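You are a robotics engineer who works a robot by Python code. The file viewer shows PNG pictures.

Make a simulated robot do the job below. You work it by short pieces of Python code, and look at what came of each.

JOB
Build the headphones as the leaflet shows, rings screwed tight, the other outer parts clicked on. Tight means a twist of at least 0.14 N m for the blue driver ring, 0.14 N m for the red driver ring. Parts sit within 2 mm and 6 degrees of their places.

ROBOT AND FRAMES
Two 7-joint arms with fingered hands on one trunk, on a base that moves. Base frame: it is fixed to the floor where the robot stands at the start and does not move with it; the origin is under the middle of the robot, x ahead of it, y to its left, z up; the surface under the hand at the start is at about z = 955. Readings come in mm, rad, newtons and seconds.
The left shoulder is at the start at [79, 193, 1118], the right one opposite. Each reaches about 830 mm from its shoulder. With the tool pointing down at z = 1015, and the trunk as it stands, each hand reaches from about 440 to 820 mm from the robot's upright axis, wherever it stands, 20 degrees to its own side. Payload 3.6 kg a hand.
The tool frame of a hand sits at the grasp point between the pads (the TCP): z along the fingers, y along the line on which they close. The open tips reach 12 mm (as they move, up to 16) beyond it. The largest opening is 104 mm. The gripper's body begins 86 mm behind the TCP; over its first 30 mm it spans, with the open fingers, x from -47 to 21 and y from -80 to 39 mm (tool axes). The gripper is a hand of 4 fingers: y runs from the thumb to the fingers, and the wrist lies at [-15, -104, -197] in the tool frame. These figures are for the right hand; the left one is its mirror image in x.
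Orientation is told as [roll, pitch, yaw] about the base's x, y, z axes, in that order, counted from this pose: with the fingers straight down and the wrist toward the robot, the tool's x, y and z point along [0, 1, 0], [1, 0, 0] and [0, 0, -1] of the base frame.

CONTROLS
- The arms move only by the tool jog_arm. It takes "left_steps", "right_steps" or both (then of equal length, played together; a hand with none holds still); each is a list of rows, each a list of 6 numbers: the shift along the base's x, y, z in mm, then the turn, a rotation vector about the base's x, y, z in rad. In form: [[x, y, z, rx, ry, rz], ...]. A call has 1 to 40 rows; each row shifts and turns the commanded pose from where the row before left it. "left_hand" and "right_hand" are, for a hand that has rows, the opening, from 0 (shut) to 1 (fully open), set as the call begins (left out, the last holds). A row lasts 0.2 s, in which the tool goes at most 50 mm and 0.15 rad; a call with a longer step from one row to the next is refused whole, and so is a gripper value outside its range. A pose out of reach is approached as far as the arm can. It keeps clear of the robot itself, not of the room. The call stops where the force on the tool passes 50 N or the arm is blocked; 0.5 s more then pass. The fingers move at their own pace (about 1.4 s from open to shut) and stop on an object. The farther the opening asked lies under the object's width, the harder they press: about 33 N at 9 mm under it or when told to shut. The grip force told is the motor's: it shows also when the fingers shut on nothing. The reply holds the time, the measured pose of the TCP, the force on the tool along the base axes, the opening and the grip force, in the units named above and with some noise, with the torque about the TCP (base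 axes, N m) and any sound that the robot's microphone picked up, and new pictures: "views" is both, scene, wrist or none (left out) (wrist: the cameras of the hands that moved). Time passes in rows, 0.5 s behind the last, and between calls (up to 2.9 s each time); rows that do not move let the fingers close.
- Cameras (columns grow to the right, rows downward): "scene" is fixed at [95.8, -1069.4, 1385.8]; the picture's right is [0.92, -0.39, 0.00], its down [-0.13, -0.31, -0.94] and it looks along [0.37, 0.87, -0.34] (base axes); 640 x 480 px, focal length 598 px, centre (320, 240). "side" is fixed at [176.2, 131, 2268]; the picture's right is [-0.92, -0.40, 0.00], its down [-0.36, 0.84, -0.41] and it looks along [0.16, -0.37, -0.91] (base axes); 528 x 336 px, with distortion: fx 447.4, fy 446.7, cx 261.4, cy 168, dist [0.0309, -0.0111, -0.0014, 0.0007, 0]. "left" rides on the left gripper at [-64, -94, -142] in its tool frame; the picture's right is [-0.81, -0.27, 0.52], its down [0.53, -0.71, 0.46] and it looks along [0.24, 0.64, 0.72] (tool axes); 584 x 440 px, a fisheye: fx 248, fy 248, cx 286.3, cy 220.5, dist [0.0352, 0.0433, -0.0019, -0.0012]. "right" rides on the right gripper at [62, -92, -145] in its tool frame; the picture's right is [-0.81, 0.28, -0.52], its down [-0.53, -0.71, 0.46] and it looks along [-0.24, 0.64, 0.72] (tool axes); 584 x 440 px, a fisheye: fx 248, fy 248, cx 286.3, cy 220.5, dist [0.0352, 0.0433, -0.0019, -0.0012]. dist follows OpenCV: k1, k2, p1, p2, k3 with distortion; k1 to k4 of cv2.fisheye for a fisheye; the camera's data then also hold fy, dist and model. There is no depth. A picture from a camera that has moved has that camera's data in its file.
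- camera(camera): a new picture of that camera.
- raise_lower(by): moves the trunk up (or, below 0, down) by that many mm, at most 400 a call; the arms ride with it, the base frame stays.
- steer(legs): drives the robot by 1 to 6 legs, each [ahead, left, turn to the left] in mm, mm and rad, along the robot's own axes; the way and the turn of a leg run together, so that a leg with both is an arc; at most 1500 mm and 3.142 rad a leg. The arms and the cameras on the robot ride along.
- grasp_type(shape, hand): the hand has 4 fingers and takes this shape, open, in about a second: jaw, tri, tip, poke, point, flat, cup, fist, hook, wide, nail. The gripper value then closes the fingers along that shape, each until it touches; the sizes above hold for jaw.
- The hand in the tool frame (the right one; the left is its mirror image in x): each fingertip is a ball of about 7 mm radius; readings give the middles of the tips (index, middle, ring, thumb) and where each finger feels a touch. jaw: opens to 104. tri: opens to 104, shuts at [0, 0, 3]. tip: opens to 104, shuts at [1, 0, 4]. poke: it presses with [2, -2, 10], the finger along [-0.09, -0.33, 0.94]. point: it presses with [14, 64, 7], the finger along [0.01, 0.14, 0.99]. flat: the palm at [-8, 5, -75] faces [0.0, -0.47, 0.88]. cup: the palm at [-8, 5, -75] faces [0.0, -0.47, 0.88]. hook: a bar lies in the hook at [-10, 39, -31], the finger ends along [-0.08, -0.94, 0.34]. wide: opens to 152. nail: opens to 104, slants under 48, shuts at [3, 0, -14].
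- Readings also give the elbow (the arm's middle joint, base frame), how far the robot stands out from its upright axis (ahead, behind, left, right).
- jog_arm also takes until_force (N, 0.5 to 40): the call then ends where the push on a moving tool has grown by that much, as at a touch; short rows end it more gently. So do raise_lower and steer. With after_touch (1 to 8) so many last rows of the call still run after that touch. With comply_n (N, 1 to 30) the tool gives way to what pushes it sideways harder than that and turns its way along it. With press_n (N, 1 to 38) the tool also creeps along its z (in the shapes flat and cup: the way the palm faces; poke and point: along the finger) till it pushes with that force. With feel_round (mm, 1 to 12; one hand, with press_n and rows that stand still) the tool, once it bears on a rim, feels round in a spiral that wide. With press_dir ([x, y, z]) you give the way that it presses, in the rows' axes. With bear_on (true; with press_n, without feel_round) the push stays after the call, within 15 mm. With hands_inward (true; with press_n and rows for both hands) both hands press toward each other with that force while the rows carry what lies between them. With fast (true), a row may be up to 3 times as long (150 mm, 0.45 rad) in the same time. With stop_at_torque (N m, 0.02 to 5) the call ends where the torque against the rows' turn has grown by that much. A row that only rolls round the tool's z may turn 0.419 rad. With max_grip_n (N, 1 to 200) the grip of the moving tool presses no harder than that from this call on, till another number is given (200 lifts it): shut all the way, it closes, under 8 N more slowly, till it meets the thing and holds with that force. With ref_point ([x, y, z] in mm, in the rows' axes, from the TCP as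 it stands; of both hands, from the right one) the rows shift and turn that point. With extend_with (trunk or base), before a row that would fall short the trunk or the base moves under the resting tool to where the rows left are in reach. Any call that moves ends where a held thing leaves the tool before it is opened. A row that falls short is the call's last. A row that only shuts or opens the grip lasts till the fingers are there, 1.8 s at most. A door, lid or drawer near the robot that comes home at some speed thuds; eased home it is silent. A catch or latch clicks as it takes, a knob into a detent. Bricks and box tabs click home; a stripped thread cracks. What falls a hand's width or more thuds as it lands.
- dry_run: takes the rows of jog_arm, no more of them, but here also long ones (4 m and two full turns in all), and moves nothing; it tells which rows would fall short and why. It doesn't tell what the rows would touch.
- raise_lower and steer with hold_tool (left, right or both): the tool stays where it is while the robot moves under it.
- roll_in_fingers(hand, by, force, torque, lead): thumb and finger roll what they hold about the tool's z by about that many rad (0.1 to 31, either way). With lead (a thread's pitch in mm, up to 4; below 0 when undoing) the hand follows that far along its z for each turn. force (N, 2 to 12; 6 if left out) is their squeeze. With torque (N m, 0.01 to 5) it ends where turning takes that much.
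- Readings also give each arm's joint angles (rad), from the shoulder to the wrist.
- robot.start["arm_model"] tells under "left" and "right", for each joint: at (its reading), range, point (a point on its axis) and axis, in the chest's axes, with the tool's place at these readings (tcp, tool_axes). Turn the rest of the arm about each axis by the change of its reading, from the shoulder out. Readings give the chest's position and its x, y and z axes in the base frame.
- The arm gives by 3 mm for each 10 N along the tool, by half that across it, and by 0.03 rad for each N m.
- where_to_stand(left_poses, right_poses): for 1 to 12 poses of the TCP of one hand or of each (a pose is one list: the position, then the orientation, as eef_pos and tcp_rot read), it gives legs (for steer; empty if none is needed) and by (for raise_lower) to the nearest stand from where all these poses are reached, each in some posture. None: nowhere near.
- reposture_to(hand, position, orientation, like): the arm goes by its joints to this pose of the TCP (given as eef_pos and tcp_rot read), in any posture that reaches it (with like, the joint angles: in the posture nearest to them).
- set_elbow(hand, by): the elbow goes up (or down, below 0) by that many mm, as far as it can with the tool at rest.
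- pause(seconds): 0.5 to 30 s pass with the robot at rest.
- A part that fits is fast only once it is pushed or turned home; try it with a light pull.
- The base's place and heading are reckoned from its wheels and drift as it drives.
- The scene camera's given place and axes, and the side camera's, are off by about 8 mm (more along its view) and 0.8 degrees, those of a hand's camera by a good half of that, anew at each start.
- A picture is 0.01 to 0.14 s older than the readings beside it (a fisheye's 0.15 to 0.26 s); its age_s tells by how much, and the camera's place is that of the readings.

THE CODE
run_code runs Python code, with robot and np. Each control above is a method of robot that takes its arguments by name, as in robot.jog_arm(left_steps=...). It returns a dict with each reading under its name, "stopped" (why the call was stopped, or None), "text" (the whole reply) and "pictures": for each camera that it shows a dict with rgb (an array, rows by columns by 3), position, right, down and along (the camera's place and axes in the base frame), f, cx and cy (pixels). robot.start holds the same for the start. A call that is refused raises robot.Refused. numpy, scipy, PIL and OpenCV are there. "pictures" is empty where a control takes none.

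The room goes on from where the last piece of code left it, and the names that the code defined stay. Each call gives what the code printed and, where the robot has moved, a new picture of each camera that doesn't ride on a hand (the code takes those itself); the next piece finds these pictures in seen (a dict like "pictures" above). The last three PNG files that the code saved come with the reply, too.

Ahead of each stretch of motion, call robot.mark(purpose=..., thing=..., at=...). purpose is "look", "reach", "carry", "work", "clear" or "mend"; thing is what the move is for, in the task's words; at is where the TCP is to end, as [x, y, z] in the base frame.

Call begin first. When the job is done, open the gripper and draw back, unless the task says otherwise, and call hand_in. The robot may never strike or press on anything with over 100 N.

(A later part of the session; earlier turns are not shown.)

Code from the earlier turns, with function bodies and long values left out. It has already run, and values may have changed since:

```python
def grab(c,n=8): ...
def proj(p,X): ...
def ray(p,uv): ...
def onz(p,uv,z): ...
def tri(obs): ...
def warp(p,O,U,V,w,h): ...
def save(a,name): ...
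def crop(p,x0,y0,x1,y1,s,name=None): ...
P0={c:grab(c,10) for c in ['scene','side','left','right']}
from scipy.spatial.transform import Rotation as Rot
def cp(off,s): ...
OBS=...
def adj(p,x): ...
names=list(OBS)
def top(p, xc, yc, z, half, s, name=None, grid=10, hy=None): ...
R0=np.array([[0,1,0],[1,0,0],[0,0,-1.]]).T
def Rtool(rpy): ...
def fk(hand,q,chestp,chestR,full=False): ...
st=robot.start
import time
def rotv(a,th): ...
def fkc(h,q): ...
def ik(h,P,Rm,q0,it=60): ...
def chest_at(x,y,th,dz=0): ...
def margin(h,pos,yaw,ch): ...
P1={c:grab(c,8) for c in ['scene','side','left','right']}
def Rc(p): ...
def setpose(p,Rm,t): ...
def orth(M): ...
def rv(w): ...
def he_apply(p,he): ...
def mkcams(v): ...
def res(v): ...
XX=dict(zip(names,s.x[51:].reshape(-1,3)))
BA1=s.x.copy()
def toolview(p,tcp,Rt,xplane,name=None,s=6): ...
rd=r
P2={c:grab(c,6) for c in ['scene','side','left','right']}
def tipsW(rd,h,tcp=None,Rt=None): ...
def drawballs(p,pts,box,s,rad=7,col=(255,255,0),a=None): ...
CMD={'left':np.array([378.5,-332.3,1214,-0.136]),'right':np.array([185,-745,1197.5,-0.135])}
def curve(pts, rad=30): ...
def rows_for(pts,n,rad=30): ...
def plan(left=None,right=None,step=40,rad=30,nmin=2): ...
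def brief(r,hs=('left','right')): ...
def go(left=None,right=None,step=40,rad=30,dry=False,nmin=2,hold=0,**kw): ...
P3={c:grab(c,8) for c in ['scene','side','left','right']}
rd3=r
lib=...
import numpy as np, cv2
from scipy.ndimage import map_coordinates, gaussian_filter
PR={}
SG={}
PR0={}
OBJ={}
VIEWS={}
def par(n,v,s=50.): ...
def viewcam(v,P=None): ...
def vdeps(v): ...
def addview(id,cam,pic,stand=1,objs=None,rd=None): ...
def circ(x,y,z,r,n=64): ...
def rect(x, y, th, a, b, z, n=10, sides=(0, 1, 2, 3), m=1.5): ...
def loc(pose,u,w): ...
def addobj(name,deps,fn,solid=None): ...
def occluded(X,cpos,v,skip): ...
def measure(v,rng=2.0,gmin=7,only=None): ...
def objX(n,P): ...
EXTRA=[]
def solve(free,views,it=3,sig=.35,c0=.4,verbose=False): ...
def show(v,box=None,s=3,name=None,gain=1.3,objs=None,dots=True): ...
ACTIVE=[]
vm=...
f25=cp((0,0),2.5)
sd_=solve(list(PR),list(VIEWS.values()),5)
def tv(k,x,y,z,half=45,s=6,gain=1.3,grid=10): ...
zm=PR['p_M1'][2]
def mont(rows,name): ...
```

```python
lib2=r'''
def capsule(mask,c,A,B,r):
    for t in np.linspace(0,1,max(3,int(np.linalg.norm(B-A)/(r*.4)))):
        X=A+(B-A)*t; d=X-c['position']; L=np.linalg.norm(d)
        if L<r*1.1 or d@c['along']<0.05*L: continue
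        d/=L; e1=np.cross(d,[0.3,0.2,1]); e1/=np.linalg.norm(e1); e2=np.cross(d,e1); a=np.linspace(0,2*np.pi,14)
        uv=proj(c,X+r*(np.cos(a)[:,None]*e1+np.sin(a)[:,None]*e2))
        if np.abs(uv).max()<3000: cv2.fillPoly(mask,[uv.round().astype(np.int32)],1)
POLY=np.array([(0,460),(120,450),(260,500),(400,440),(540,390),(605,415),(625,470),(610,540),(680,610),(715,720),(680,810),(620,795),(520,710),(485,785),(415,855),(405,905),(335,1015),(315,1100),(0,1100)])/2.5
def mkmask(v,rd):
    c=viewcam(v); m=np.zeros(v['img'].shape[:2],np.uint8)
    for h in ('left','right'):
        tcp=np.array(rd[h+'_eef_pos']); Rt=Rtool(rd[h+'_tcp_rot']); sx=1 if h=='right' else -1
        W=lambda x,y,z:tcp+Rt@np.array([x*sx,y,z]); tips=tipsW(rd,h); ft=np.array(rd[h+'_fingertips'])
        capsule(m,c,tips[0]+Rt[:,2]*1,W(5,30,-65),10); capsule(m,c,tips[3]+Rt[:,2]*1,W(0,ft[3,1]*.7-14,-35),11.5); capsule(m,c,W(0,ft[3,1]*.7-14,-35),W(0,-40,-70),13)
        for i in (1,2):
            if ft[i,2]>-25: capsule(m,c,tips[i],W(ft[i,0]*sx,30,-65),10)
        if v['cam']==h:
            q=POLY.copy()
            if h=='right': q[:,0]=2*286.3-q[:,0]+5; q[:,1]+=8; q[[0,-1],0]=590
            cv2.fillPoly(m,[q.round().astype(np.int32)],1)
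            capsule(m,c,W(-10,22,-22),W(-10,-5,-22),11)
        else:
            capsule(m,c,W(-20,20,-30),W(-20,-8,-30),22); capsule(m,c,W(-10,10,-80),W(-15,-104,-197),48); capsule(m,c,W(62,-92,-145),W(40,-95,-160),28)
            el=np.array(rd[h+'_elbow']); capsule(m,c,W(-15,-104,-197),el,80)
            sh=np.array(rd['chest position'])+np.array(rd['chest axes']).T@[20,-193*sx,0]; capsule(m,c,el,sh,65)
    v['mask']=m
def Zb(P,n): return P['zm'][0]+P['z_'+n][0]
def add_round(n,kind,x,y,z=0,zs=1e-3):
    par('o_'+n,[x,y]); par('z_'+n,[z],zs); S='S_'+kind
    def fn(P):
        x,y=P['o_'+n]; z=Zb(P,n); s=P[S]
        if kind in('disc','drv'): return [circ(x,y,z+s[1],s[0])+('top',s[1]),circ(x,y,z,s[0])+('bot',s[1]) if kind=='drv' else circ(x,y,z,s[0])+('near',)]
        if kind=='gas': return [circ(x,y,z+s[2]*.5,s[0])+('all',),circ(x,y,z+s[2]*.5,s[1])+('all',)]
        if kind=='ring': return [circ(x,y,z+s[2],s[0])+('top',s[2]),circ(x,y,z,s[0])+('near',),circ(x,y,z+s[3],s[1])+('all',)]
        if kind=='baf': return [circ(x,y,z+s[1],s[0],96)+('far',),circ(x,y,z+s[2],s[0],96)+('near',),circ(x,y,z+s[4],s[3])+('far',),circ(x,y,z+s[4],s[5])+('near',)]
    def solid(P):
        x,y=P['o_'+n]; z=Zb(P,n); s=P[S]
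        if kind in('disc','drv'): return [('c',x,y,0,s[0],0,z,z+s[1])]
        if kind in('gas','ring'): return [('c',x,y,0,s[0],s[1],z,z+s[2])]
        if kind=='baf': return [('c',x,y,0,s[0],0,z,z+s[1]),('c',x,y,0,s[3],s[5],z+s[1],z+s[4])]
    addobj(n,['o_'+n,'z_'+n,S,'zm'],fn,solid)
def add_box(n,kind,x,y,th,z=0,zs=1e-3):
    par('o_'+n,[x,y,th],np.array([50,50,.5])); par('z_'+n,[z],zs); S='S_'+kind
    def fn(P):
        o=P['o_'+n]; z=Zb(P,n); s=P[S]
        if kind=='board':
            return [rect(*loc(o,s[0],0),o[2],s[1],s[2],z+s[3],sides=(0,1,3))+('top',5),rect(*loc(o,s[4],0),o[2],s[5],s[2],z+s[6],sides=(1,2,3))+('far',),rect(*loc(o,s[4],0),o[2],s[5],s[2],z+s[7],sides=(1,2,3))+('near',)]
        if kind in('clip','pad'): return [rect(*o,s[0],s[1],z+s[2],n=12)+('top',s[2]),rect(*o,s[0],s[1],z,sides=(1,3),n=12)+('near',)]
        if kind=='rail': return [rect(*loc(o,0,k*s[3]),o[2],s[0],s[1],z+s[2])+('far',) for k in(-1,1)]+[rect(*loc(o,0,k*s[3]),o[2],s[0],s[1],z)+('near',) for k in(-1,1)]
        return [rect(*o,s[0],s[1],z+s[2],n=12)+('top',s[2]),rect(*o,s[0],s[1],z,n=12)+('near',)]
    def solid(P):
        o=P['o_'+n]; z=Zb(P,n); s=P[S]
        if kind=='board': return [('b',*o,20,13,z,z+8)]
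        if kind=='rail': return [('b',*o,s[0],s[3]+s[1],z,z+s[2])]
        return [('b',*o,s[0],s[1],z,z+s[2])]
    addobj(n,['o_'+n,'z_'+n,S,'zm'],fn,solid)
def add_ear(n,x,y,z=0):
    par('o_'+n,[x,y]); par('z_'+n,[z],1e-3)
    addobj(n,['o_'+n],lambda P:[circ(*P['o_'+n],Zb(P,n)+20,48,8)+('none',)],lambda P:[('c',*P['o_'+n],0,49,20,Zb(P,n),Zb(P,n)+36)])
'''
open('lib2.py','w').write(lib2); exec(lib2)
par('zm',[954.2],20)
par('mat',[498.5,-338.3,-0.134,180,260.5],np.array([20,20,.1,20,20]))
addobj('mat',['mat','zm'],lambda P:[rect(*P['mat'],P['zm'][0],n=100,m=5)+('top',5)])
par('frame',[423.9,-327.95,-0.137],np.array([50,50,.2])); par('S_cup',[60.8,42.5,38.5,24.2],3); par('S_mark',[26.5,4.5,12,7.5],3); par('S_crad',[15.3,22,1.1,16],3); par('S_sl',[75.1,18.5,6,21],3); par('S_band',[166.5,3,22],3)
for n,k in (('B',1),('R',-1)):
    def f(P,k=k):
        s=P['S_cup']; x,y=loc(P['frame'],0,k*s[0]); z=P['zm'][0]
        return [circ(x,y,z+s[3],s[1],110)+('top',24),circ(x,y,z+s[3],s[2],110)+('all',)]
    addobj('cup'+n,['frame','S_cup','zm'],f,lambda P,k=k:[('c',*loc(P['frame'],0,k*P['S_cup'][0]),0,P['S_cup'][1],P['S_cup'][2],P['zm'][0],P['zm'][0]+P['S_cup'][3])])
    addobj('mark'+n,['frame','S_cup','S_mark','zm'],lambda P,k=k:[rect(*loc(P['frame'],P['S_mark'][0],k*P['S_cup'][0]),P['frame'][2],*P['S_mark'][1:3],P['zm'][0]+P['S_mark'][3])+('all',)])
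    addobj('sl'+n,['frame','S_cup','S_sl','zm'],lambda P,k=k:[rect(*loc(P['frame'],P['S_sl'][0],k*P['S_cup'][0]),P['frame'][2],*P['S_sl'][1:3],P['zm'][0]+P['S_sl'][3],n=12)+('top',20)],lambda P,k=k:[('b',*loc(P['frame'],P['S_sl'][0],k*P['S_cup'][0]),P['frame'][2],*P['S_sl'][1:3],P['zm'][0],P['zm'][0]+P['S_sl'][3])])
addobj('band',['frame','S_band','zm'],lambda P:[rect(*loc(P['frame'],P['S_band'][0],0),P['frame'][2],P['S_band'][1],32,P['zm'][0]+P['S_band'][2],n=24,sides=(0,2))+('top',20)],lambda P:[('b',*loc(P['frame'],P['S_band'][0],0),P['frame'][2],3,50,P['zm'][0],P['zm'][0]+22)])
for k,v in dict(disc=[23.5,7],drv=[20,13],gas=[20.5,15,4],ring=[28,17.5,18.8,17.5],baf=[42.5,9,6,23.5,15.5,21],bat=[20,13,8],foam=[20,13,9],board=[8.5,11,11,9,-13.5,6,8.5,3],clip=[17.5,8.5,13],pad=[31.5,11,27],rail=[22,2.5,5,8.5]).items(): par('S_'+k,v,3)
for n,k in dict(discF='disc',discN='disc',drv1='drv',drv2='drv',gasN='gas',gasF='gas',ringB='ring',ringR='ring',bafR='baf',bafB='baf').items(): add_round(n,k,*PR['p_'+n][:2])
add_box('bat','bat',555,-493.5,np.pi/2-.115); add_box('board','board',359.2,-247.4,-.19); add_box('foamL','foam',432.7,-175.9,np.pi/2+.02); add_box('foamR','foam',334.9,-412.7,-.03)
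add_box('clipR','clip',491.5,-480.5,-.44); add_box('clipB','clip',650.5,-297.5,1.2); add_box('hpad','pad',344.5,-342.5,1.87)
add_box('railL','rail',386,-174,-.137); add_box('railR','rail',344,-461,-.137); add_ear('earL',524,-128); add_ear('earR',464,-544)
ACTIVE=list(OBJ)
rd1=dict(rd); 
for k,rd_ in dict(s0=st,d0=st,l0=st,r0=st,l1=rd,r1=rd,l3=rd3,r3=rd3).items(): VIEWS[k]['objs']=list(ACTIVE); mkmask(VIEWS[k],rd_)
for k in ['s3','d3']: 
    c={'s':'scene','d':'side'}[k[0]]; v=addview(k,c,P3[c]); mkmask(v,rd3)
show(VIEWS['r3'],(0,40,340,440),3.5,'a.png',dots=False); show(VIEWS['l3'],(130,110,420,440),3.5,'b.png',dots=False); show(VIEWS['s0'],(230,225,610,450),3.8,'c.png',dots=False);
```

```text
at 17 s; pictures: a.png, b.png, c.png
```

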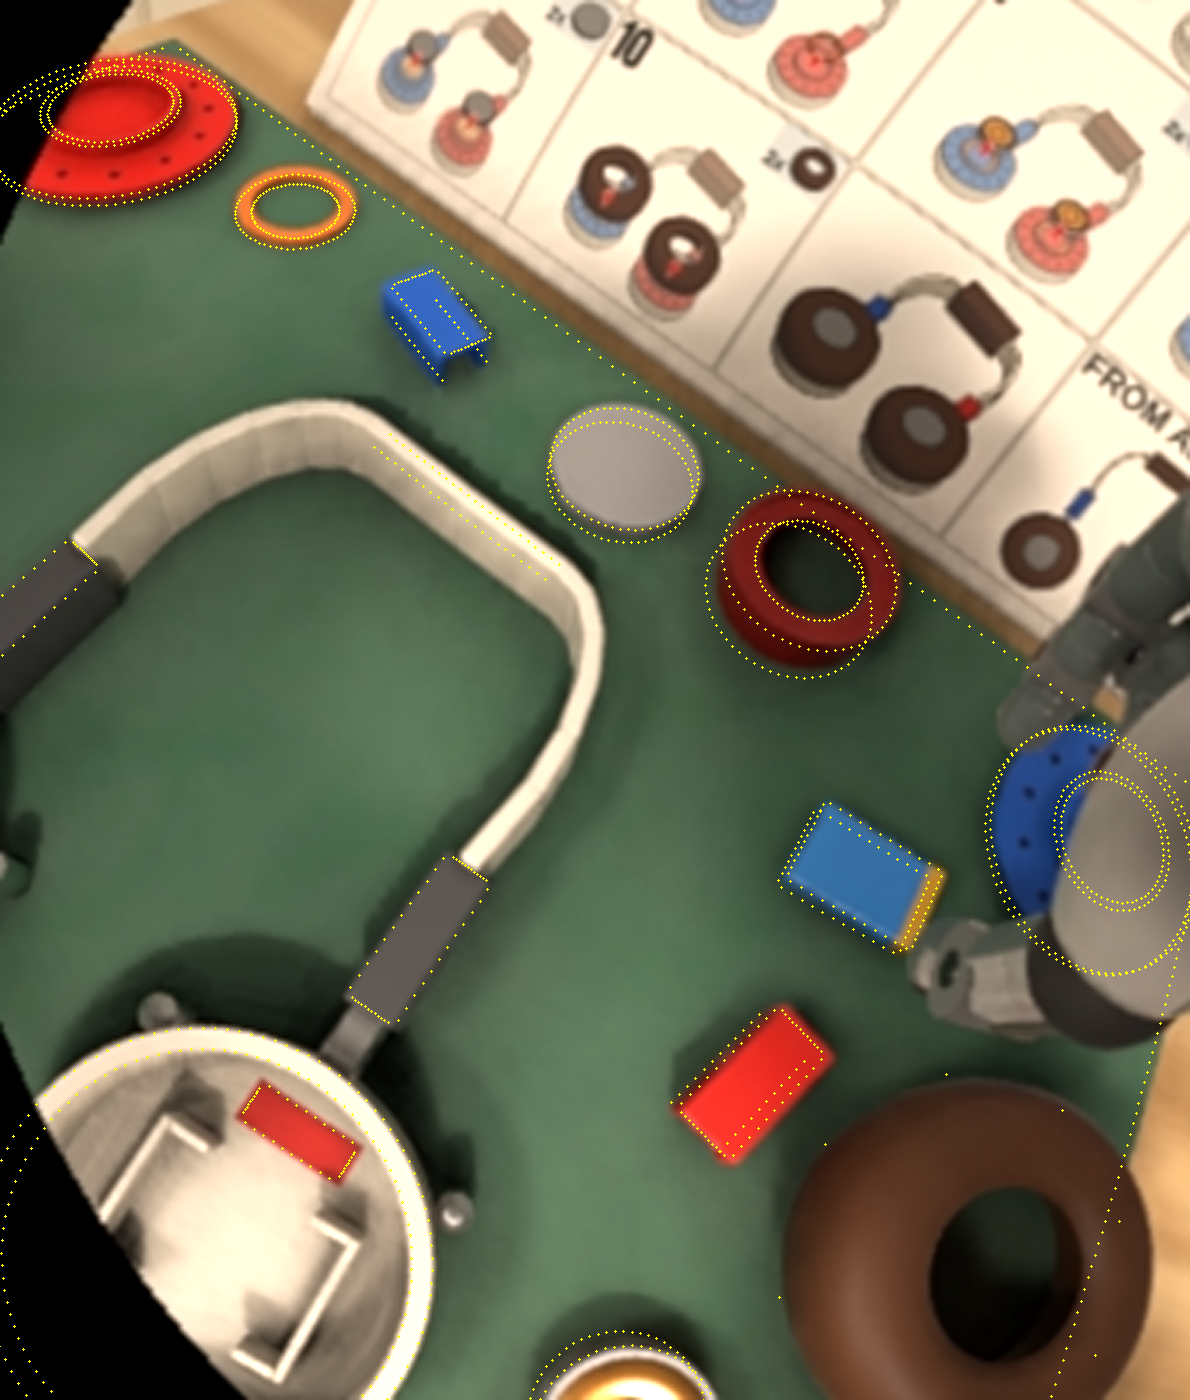

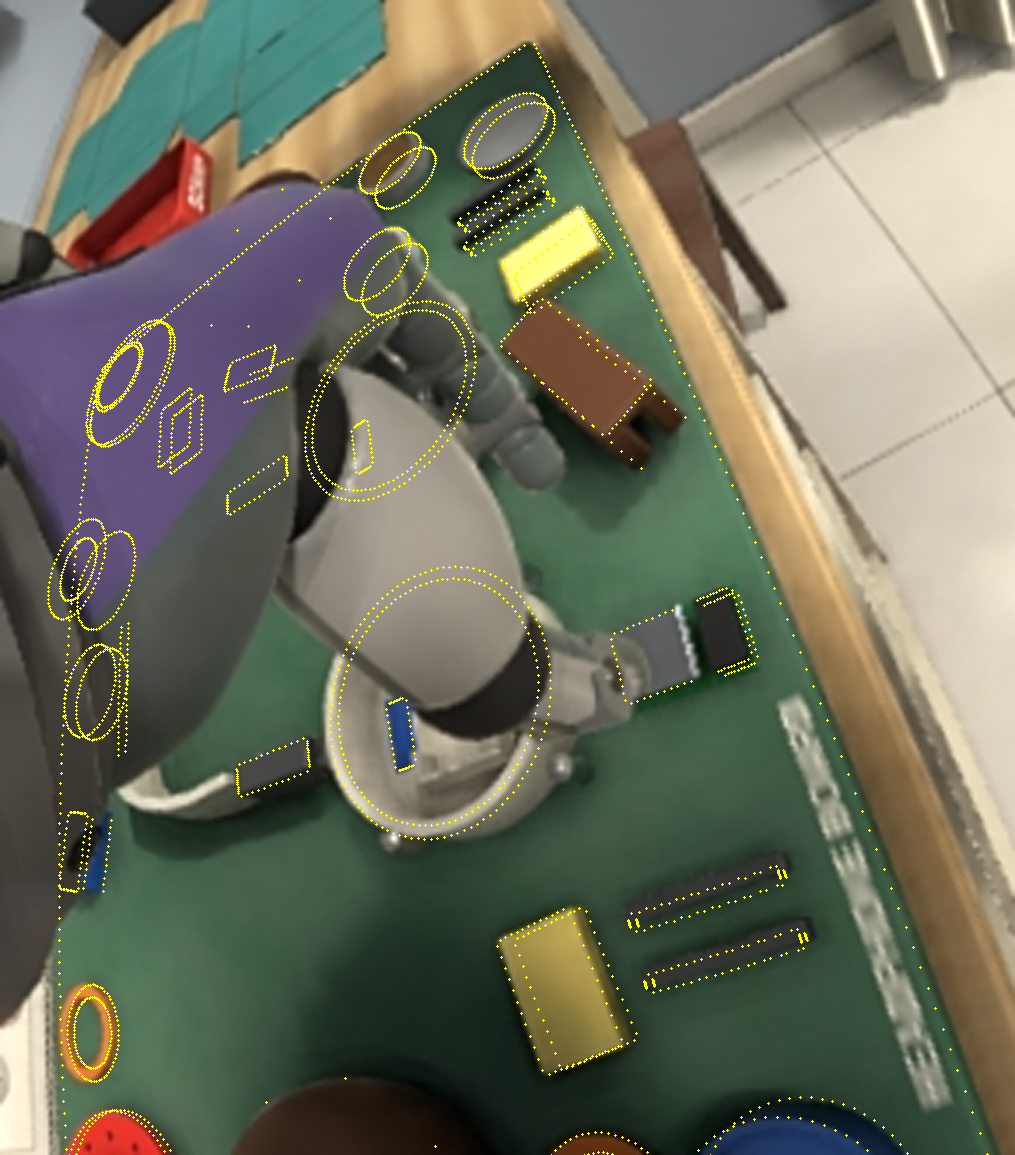

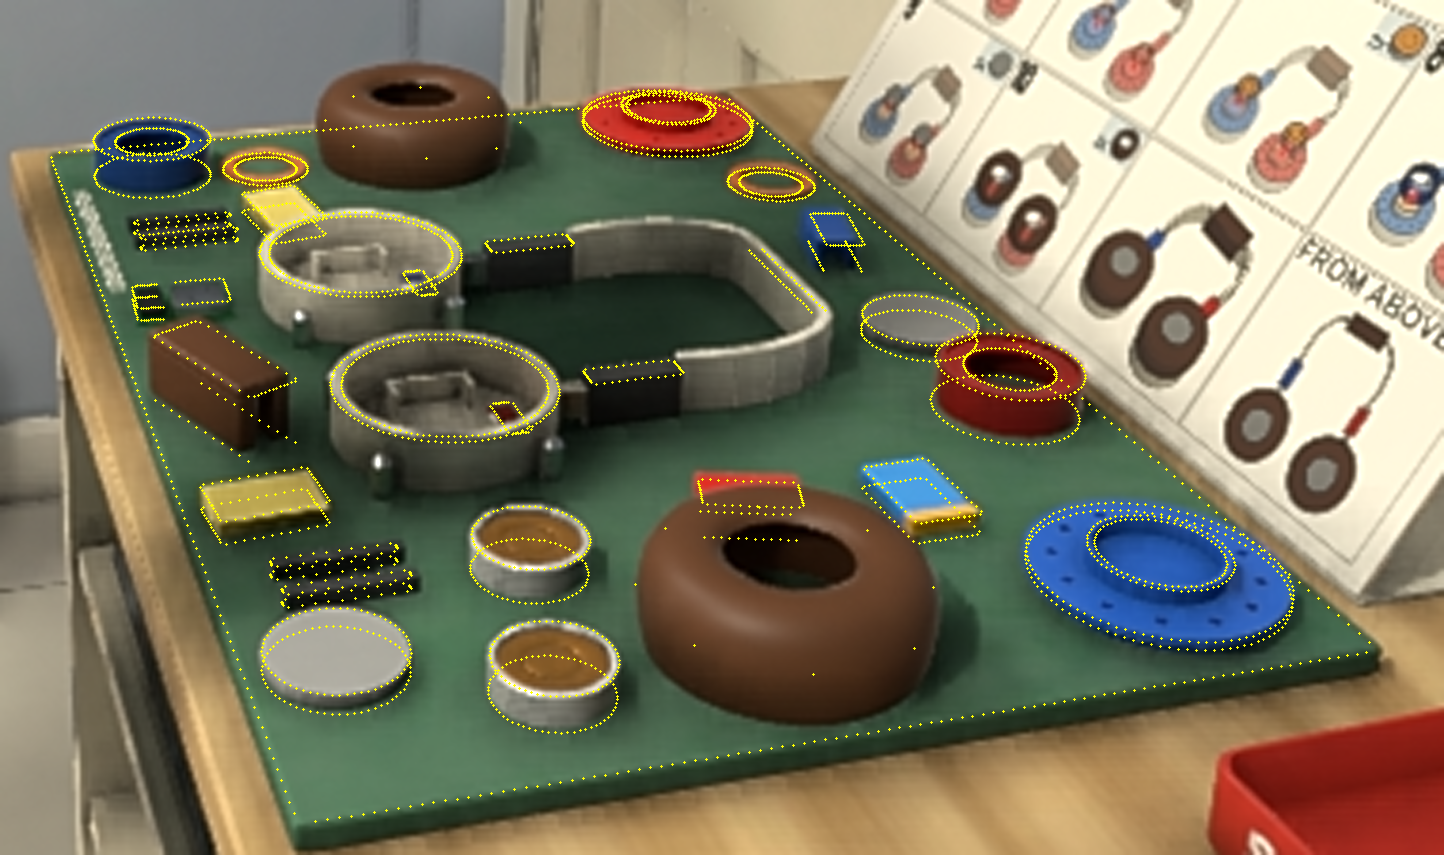

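```python
par('zme',[954.2],20)
addobj('mat',['mat','zme'],lambda P:[rect(*P['mat'],P['zme'][0],n=100,m=5)+('far',)])
PR['zm']+=2
for k,j in dict(S_cup=3,S_mark=3,S_sl=3,S_band=2,S_disc=1,S_drv=1,S_bat=2,S_foam=2,S_pad=2).items(): PR[k][j]-=2
PR['S_ring'][2:]-=2; PR['S_baf'][[1,2,4]]-=2; PR['S_board'][[3,6]]-=2; PR['S_gas'][2]=3; PR['S_band'][0]+=1
PR['o_clipB'][:2]+=[-1,1]; PR['o_railL'][:2]+=[-1,-1.5]
for k in PR:
    if k.startswith('S_'): PR0[k]=PR[k].copy()
for v in VIEWS.values():
    for n in list(v['pts']):
        if not n.startswith('p_leaf'): del v['pts'][n]
        else: v['pts'][n]=(v['pts'][n][0],0.7)
def freeall(): return [n for n in PR if not n.startswith('p_') or n.startswith('p_leaf')]
t=time.time()
for rng in (2.5,2,1.5,1.25):
    for v in VIEWS.values(): measure(v,rng)
    sd_=solve(freeall(),list(VIEWS.values()),3,c0=.4 if rng<2 else .8,verbose=True)
print(time.time()-t)
np.set_printoptions(precision=3)
for n in PR:
    if n in sd_ and not n.startswith(('z_','p_')): print(n,PR[n],sd_[n].round(2) if not n.startswith(('o_','S_')) else '')
show(VIEWS['r3'],(0,40,340,440),3.5,'a.png',objs=[]);  show(VIEWS['s0'],(230,225,610,450),3.8,'c.png',objs=[]);
```

```text
n 14449 median |r| 0.183
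n 14615 median |r| 0.153
n 14381 median |r| 0.133
n 14377 median |r| 0.13
26.010244846343994
he_left [-4.069 -0.582 -4.132  0.003  0.009  0.001] [1.7  1.53 2.29 0.   0.   0.  ]
he_right [-1.154  0.169  7.167 -0.001 -0.001 -0.006] [1.78 1.7  2.4  0.   0.   0.  ]
fix_scene [-6.869 -6.789 -5.092 -0.006 -0.006  0.008] [2.69 2.5  2.98 0.   0.   0.  ]
fix_side [-8.12   2.193  2.974  0.004 -0.003  0.001] [2.86 2.46 3.78 0.   0.   0.  ]
base [0.593 2.386 0.001] [1.1  1.15 0.  ]
n_l0 [-0.584  0.04   0.076 -0.001  0.    -0.001] [0.78 0.78 0.47 0.   0.   0.  ]
n_r0 [ 0.862  0.112  0.462  0.001 -0.002 -0.   ] [0.78 0.77 0.47 0.   0.   0.  ]
n_l1 [ 0.65  -0.107 -0.047  0.    -0.     0.001] [0.77 0.77 0.45 0.   0.   0.  ]
n_r1 [ 0.122  0.442  0.574  0.    -0.    -0.   ] [0.73 0.73 0.52 0.   0.   0.  ]
n_l3 [ 0.115  0.034  0.074  0.    -0.001 -0.   ] [0.88 0.87 0.49 0.   0.   0.  ]
n_r3 [-0.914 -0.481 -1.108 -0.001  0.002  0.001] [0.76 0.77 0.48 0.   0.   0.  ]
zm [957.526] [3.08]
mat [ 498.777 -338.812   -0.135  181.744  262.227] [0.92 0.9  0.   0.39 0.55]
frame [ 423.638 -328.945   -0.135] [0.87 0.86 0.  ]
S_cup [60.524 42.675 37.941 23.054] 
S_mark [26.178  4.899 12.984  3.143] 
S_crad [15.3 22.   1.1 16. ] 
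S_sl [73.996 19.577  5.944 18.776] 
S_band [166.051   2.68   23.327] 
S_disc [23.118  5.09 ] 
S_drv [20.566 10.965] 
S_gas [20.538 14.342  3.833] 
S_ring [27.217 17.015 15.992 14.414] 
S_baf [42.556  7.327  6.71  21.069 13.323 23.373] 
S_bat [19.829 11.802  5.867] 
S_foam [20.031 12.998  5.428] 
S_board [  8.042  10.542  11.149   5.398 -13.043   5.556   5.301   0.864] 
S_clip [18.516  9.208 12.368] 
S_pad [30.713 11.834 25.721] 
S_rail [22.98   1.701  3.944  9.095] 
o_discF [ 638.486 -378.213] 
o_discN [ 323.526 -507.911] 
o_drv1 [ 406.099 -479.604] 
o_drv2 [ 381.224 -544.82 ] 
o_gasN [ 445.368 -117.129] 
o_gasF [ 665.326 -221.701] 
o_ringB [ 393.561 -101.014] 
o_ringR [ 631.442 -444.541] 
o_bafR [ 652.271 -144.208] 
o_bafB [ 595.875 -568.275] 
o_bat [ 554.481 -494.733    1.44 ] 
o_board [ 358.783 -247.995   -0.199] 
o_foamL [ 432.565 -176.154    1.553] 
o_foamR [ 334.745 -413.693   -0.091] 
o_clipR [ 490.422 -481.505   -0.447] 
o_clipB [ 645.766 -298.851    1.183] 
o_hpad [ 342.68  -340.083    1.844] 
o_railL [ 383.153 -176.896   -0.134] 
o_railR [ 344.572 -463.03    -0.143] 
o_earL [ 524. -128.] 
o_earR [ 464. -544.] 
zme [954.693] [3.08]
at 17 s; pictures: a.png, c.png
```

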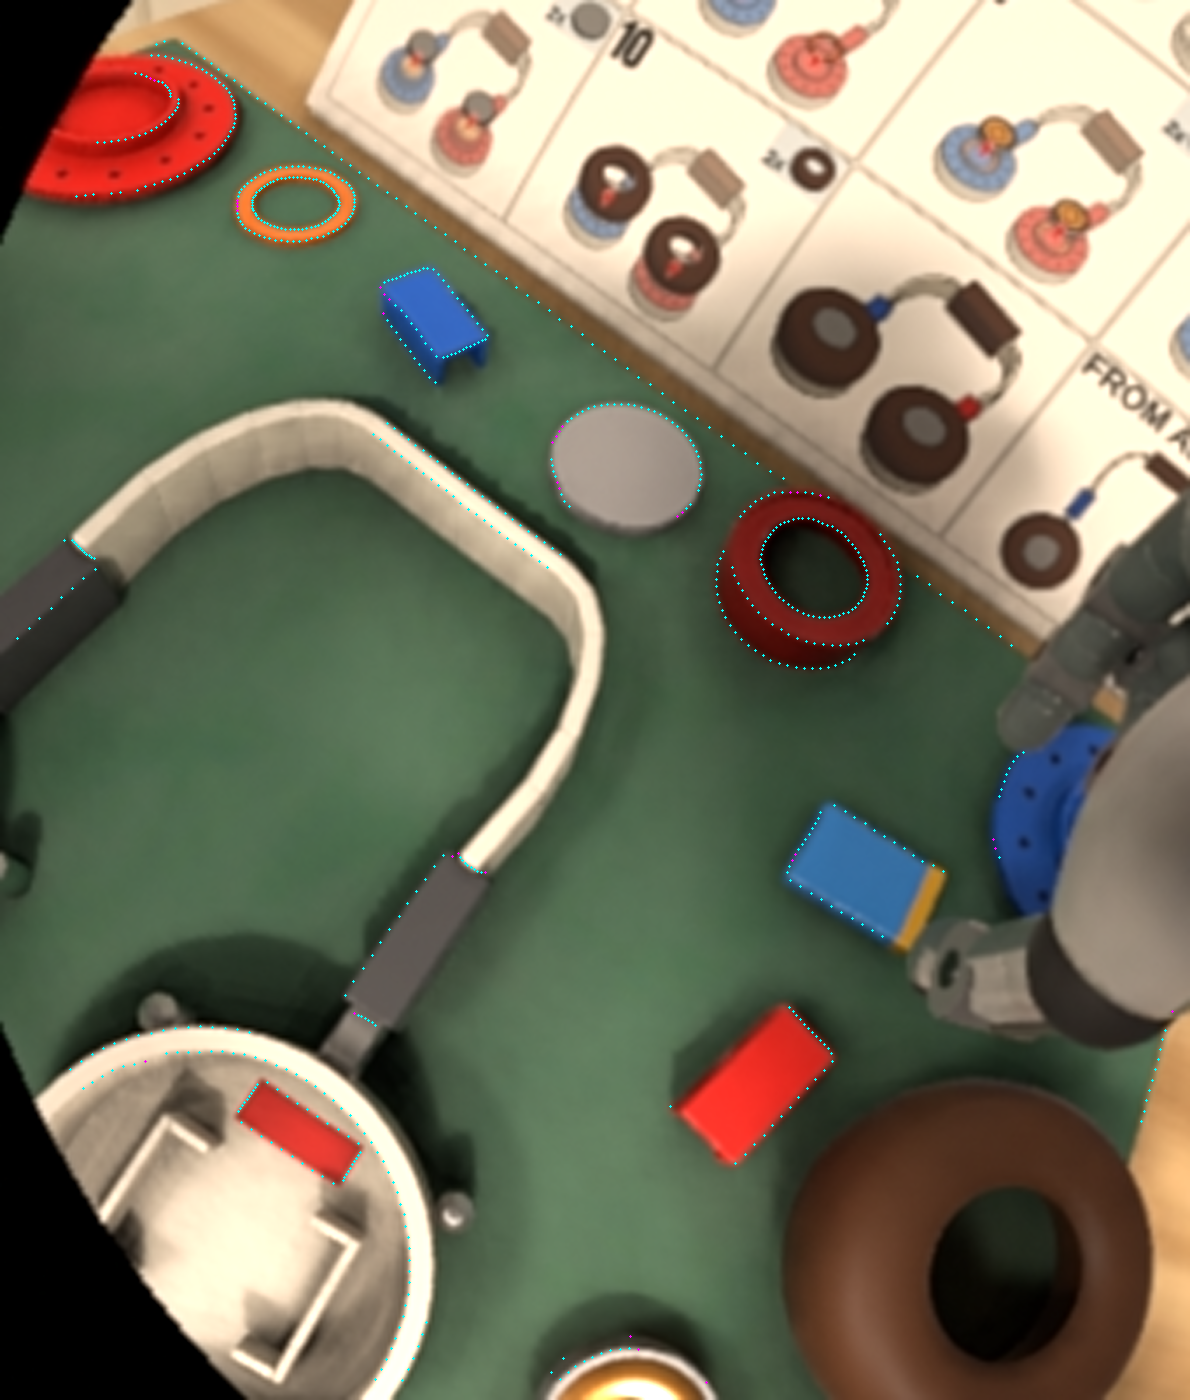

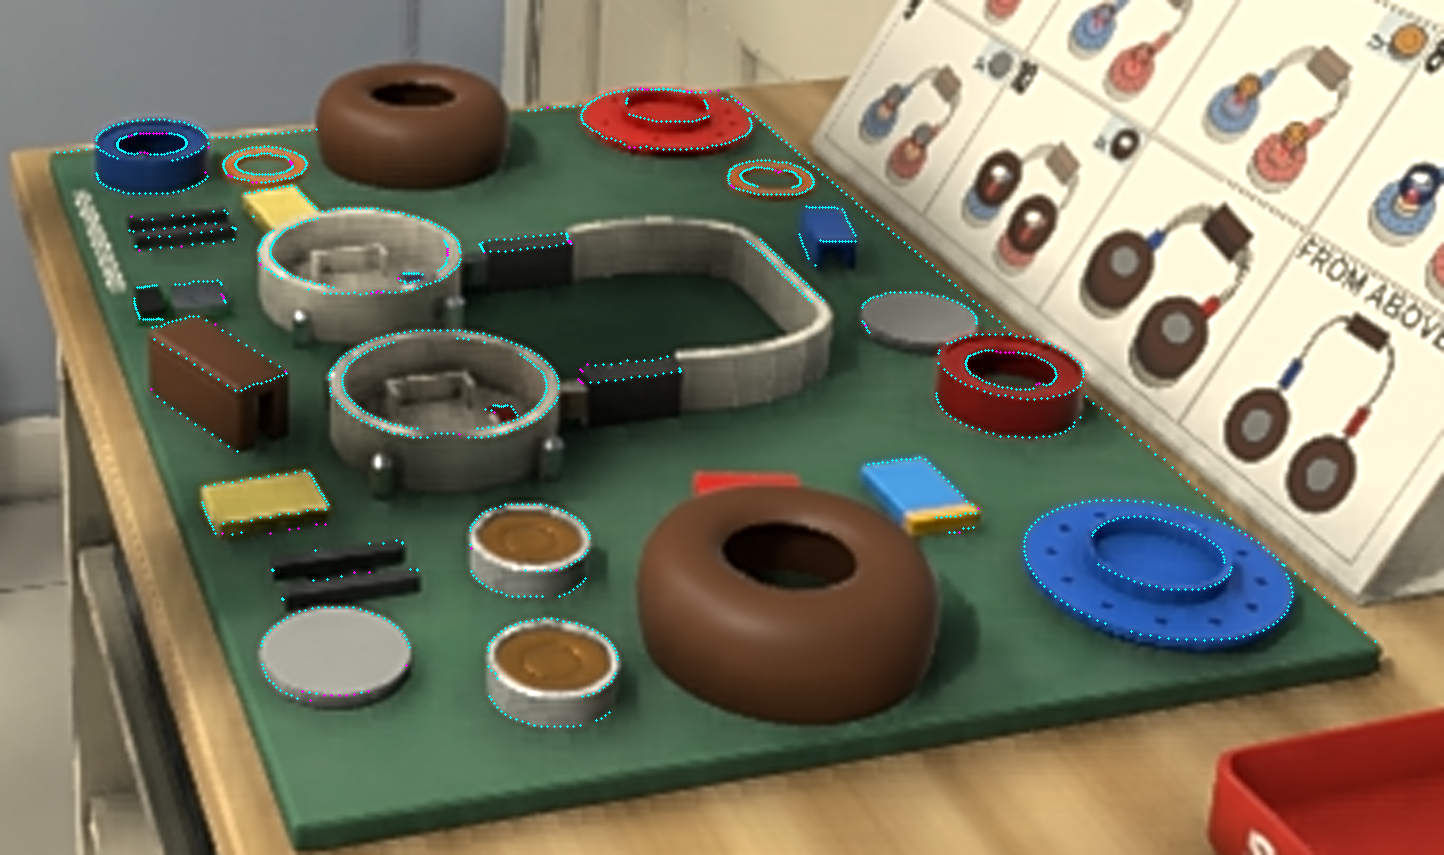

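```python
def tile(p,u,v,h=16,s=11,gain=1.6):
    a=np.ascontiguousarray(np.clip(crop(p,u-h,v-h,u+h,v+h,s)*gain,0,255).astype(np.uint8))
    for k in range(-15,16,5):
        for j in range(-15,16,5): cv2.circle(a,(int((k+h+.5)*s),int((j+h+.5)*s)),2 if k==0 and j==0 else 1,(255,255,0),-1)
    cv2.putText(a,f'{u},{v}',(5,15),0,.5,(255,0,0),1); return a
TL=[(P2['left'],272,216),(P2['left'],322,346),(P3['left'],283,241),(P3['left'],305,303),(P2['right'],303,218),(P2['right'],255,358),(P3['right'],294,246),(P3['right'],268,316),(P2['scene'],161,360),(P2['scene'],348,337),(P2['scene'],264,167),(P2['scene'],350,162),(P3['scene'],454,314),(P3['scene'],498,306),(P2['side'],361,54),(P2['side'],398,71)]
save(np.vstack([np.hstack([tile(*t) for t in TL[i:i+4]]) for i in range(0,16,4)]),'a.png')
```

```text
at 17 s; pictures: a.png
```

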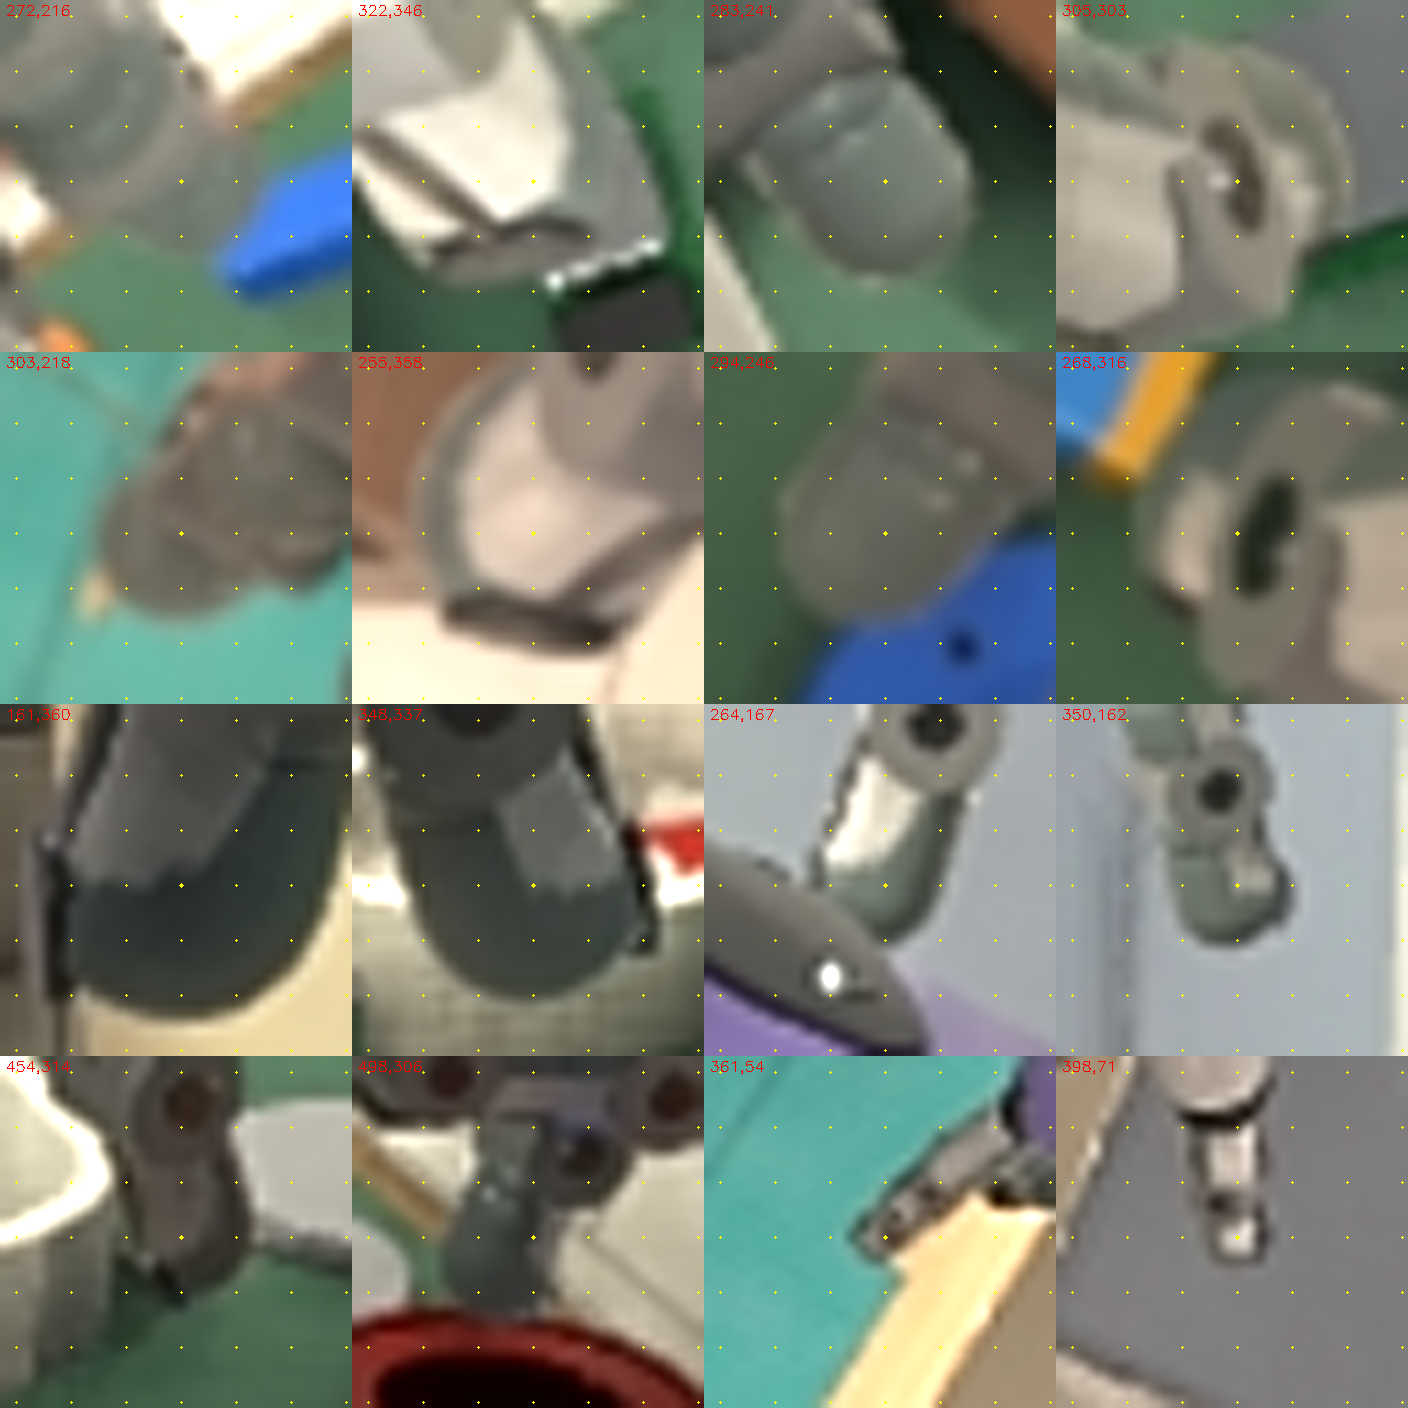

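```python
MOUNT={}
for h,t_ in (('left',[-64,-94,-142]),('right',[62,-92,-145])):
    Ms=[Rtool(rd_[h+'_tcp_rot']).T@orth(Rc(p[h])) for rd_,p in ((st,P0),(rd1,P1),(rd1,P2),(rd3,P3))]
    MOUNT[h]=(orth(sum(Ms)),np.array(t_,float)); print(h,MOUNT[h][0].T, [ (Rtool(rd_[h+'_tcp_rot']).T@(p[h]['position']-rd_[h+'_eef_pos'])).round(1) for rd_,p in ((st,P0),(rd1,P1),(rd1,P2),(rd3,P3))])
def tcp_of(v,P=None):
    P=P or PR; h=v['cam']; c=viewcam(v,P); he=P['he_'+h]; Rm,tm=MOUNT[h]
    Rct=Rm@rv(he[3:]); tct=tm+Rm@he[:3]; Rt=Rc(c)@Rct.T
    return c['position']-Rt@tct,Rt
def rpy(Rt): return Rot.from_matrix(Rt@R0.T).as_euler('xyz')
par('d_idx',[0,0,0],np.array([1,1,2.])); par('d_th',[0,0,0],np.array([1,1,2.]))
def addtip(obsv,handv,rd_,fi,uv,s_):
    ov=VIEWS[obsv]; hv=VIEWS[handv]; h=hv['cam']; tip=np.array(rd_[h+'_fingertips'][fi]); dn='d_idx' if fi==0 else 'd_th'; sx=np.array([1 if h=='right' else -1,1,1])
    def fn(P):
        t,Rt=tcp_of(hv,P); return (proj(viewcam(ov,P),t+Rt@(tip+P[dn]*sx))-uv)/s_
    EXTRA.append((vdeps(ov)+vdeps(hv)+[dn],fn))
EXTRA.clear()
for a in [('l1','l1',rd1,0,(272.4,215.5),1.2),('l3','l3',rd3,0,(283.2,241.7),.6),('l3','l3',rd3,3,(305.1,302.7),2),('r1','r1',rd1,0,(302.9,218.5),.7),('r3','r3',rd3,0,(292.8,245.7),.6),('r3','r3',rd3,3,(269.5,314.8),2),('s0','r1',rd1,3,(161,360),1),('s0','r1',rd1,0,(347.9,336.4),.8),('s0','l1',rd1,3,(263,167.1),.5),('s0','l1',rd1,0,(349.4,162.4),.5),('s0','r3',rd3,3,(454.5,313.5),.6),('s0','r3',rd3,0,(494.8,308.5),.8),('d0','r1',rd1,0,(360.5,53.8),.7),('d0','r1',rd1,3,(398.1,71),.7)]: addtip(*a)
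print(np.round([f(PR) for d,f in EXTRA],1).tolist())
sd_=solve(freeall(),list(VIEWS.values()),5,verbose=True)
print(np.round([f(PR) for d,f in EXTRA],1).tolist())
for n in ['he_left','he_right','fix_scene','fix_side','base','zm','frame','d_idx','d_th','n_l1','n_r1','n_l3','n_r3','o_board','o_bat','S_cup']: print(n,PR[n],sd_[n].round(2))
for k in ['l3','r3']: t_,Rt=tcp_of(VIEWS[k]); print(k,t_,rpy(Rt))
```

```text
left [[-0.81  -0.275  0.518]
 [ 0.533 -0.713  0.456]
 [ 0.244  0.645  0.724]] [array([ -63.4,  -94.8, -141.1]), array([ -66.2,  -96.2, -141.3]), array([ -65.2,  -94.6, -142.5]), array([ -64. ,  -93.4, -140.8])]
right [[-0.811  0.274 -0.518]
 [-0.532 -0.713  0.456]
 [-0.244  0.645  0.724]] [array([  60.6,  -92.8, -143.6]), array([  58.7,  -91.4, -144. ]), array([  60.5,  -91.9, -145. ]), array([  62.2,  -91.2, -145. ])]
[[-3.7, -3.0], [-9.7, -5.9], [-3.2, -1.6], [4.5, -10.2], [6.1, -11.5], [1.5, -3.8], [4.9, -16.9], [3.3, -16.7], [-0.3, -14.6], [-1.5, -11.1], [-1.9, -10.5], [-1.9, -8.4], [-1.2, -1.6], [-1.9, -1.8]]
n 14377 median |r| 0.131
[[0.9, -0.1], [-0.2, -0.6], [-0.4, -0.2], [0.2, -0.1], [0.9, 0.1], [0.2, -0.5], [1.6, -1.0], [0.8, -0.3], [-0.4, -1.2], [-0.8, 1.0], [-2.4, 2.0], [-2.1, -0.1], [-0.5, 0.3], [-1.2, 0.3]]
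he_left [-8.18  -3.195 -8.735  0.002  0.008  0.   ] [0.84 0.82 1.11 0.   0.   0.  ]
he_right [ 0.757 -4.871  2.648  0.    -0.001 -0.007] [0.86 0.77 1.09 0.   0.   0.  ]
fix_scene [-3.829 -2.994  1.203 -0.006 -0.006  0.01 ] [1.92 1.74 1.41 0.   0.   0.  ]
fix_side [-8.003  2.271  5.987  0.004 -0.003  0.003] [2.76 2.41 2.69 0.   0.   0.  ]
base [0.534 1.326 0.001] [1.02 1.08 0.  ]
zm [965.216] [1.38]
frame [ 424.17  -327.799   -0.133] [0.66 0.56 0.  ]
d_idx [-0.282 -0.122  1.107] [0.48 0.6  1.3 ]
d_th [-0.999 -0.412  1.884] [0.64 0.61 1.31]
n_l1 [ 1.635  0.051 -0.327  0.    -0.001  0.001] [0.57 0.68 0.39 0.   0.   0.  ]
n_r1 [ 0.099  0.449  0.463 -0.    -0.001 -0.001] [0.69 0.7  0.44 0.   0.   0.  ]
n_l3 [-0.109  0.398  0.339  0.    -0.    -0.   ] [0.7  0.7  0.43 0.   0.   0.  ]
n_r3 [-1.652 -0.97  -0.735 -0.001  0.003  0.002] [0.63 0.62 0.42 0.   0.   0.  ]
o_board [ 359.349 -247.252   -0.197] [3.02 0.85 0.01]
o_bat [ 554.977 -492.758    1.442] [0.74 0.63 0.01]
S_cup [60.325 42.539 37.825 22.989] [0.11 0.08 0.07 0.1 ]
l3 [ 355.481 -251.826 1038.946] [ 0.003  0.    -1.64 ]
r3 [ 550.346 -493.364 1040.038] [-0.     0.002 -0.081]
at 17 s; pictures: none, as the robot has not moved
```

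```python
def fix(h,k):
    t_,Rt=tcp_of(VIEWS[k]); a=rpy(Rt); CMD[h]=np.r_[t_,a[2]]; return CMD[h]
fix('left','l3'); fix('right','r3')
ob=PR['o_board']; yb=ob[2]-np.pi/2
robot.mark(purpose="reach",thing="circuit board",at=[ob[0],ob[1],976])
r=go(left=[[ob[0],ob[1],1005,yb],[ob[0],ob[1],983,yb]],step=25,rad=15)
r=robot.jog_arm(left_steps=[[0,0,-1.5,0,0,0]]*11,until_force=1.5,views='wrist'); brief(r,['left'])
p=r['pictures']['left']; Rt=Rtool(r['left_tcp_rot']); print(Rt.T@(p['position']-r['left_eef_pos']),(Rt.T@Rc(p)).T)
NV=[3]
def snap(cams,rd_,n=6,rng=(2.5,1.5,1.25),objs=None,extra=()):
    NV[0]+=1; out=[]
    for c in cams:
        v=addview({'left':'l','right':'r','scene':'s','side':'d'}[c]+str(NV[0]),c,grab(c,n),rd=rd_,objs=objs); mkmask(v,rd_); out.append(v)
        if c in('left','right'):
            for g in rng:
                measure(v,g); s_=solve(['n_'+v['id']],[v],2,c0=.4 if g<2 else .8)
            t_,Rt=tcp_of(v); rr=np.concatenate([e['r'] for e in v['E']])
            print(v['id'],'tcp',t_.round(2),rpy(Rt).round(4),'n',len(rr),'med',np.median(abs(rr)).round(2),'corr',PR['n_'+v['id']][:3].round(1))
    return out
v,=snap(['left'],r)
show(v,(190,170,400,380),5,'a.png',gain=1.6);
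```

```text
stopped: None | t 17.7
  >> left joints allow a turn about the tool's z of: [2.618, -3.84]
  left [359.4, -246.3, 985.0] [0.003, -0.002, -1.767] F [-0.1, 0.2, -0.7] M [-0.01, 0.01, 0.02] w 41.2 g 0.1 tips [-0.2, 28.2, 4.0] [-0.5, -29.1, 3.1] {}
stopped: stopped in row 5 (left hand): the force on the tool changed by as much as was asked; the commanded pose now lies on the row's line, as far along as the tool got | t 19.3
  >> left joints allow a turn about the tool's z of: [2.618, -3.84]
  >> stopped in row 5 (left hand): the force on the tool changed by as much as was asked; the commanded pose now lies on the row's line, as far along as the tool got
  left [359.5, -247.6, 979.1] [0.004, -0.004, -1.765] F [0.0, 0.6, 0.4] M [-0.02, 0.01, 0.01] w 41.5 g 0.0 tips [-0.2, 28.2, 4.0] [-0.5, -29.1, 3.1] {'left_touch': [[-2.5, 30.3, 12.0], None, None, None]}
[ -64.557  -93.74  -141.735] [[-0.811 -0.276  0.516]
 [ 0.532 -0.713  0.456]
 [ 0.242  0.644  0.725]]
l4 tcp [ 358.71 -247.92  977.74] [ 0.002 -0.    -1.767] n 429 med 0.15 corr [ 0.1 -0.3 -0.9]
at 19 s; pictures: scene, side, a.png
```

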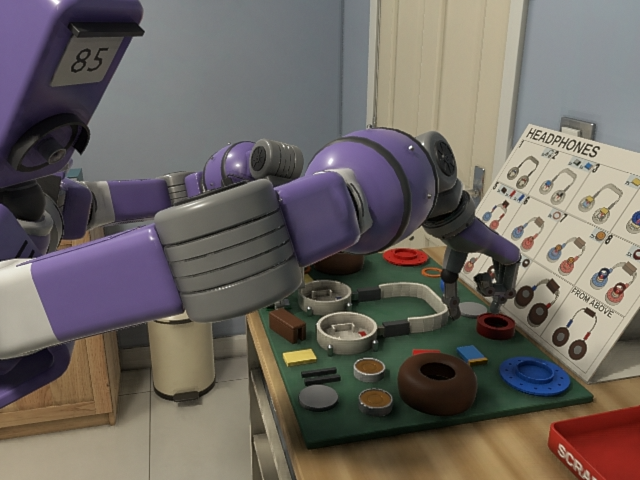

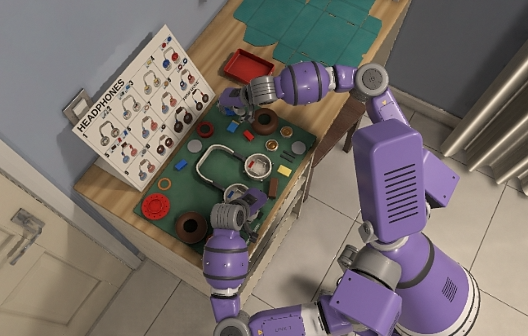

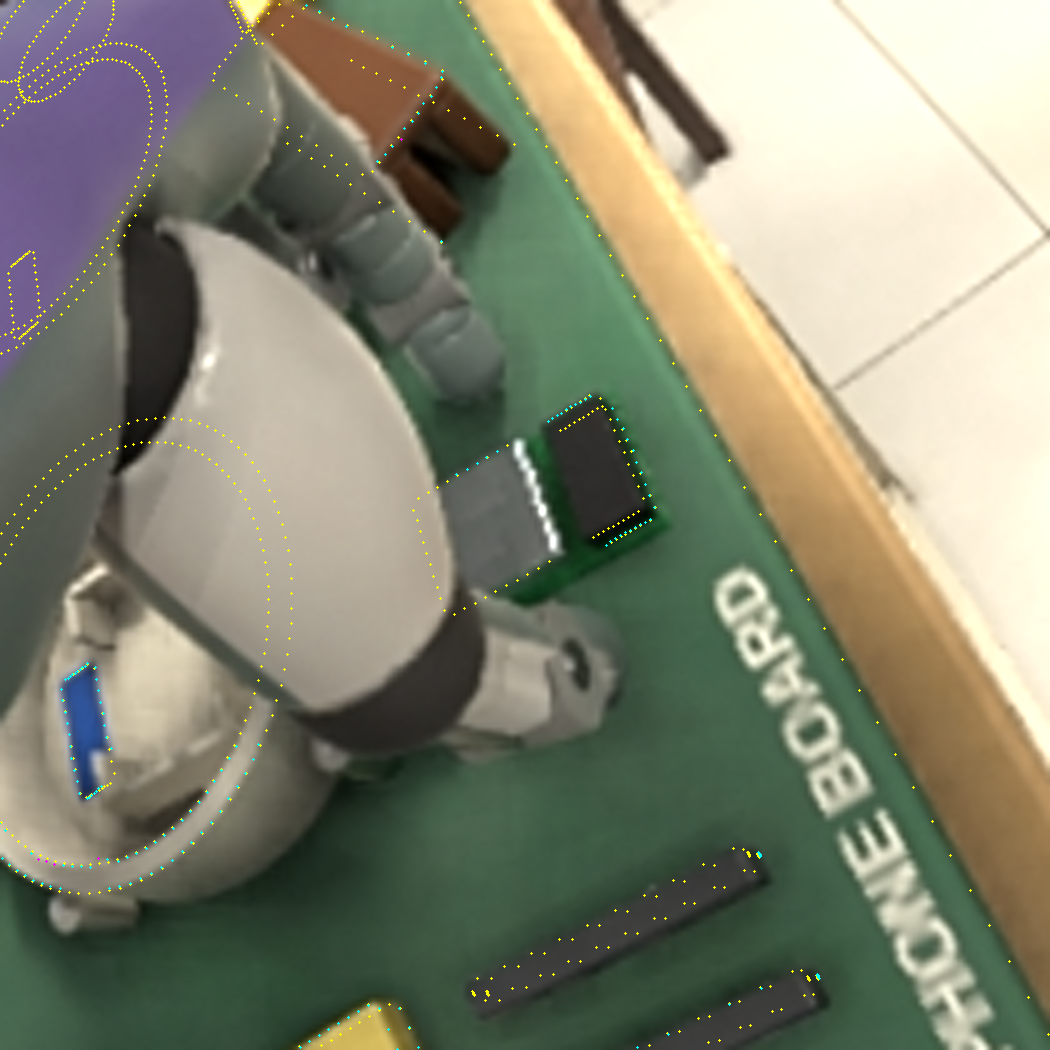

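```python
fix('left','l4')
robot.mark(purpose="reach",thing="circuit board",at=[361,-248,978])
r=robot.jog_arm(left_steps=[[2.0,-0.3,0.3,0,0,0]]); CMD['left'][:3]+=[2,-.3,.3]
r=robot.jog_arm(left_steps=[[0]*6],left_hand=0,max_grip_n=8); brief(r,['left'])
v,=snap(['left'],r)
show(v,(250,210,350,320),9,'a.png',gain=1.8,objs=['board'],dots=False);
```

```text
stopped: None | t 21.4
  >> left joints allow a turn about the tool's z of: [2.618, -3.84]
  left [361.1, -247.5, 980.7] [0.004, -0.002, -1.767] F [-0.1, -1.0, 2.4] M [0.01, -0.01, -0.01] w 19.6 g 4.7 tips [-0.5, 14.3, 3.7] [-0.3, -19.4, 3.3] {'left_mean force': [-0.12, -0.64, 1.47], 'left_touch': [[0.1, 10.8, 6.0], None, None, [0.0, -15.1, 6.1]]}
l5 tcp [ 359.82 -248.24  978.51] [ 0.001  0.001 -1.768] n 438 med 0.22 corr [-0.3  1.1 -1.8]
at 21 s; pictures: scene, side, a.png
```

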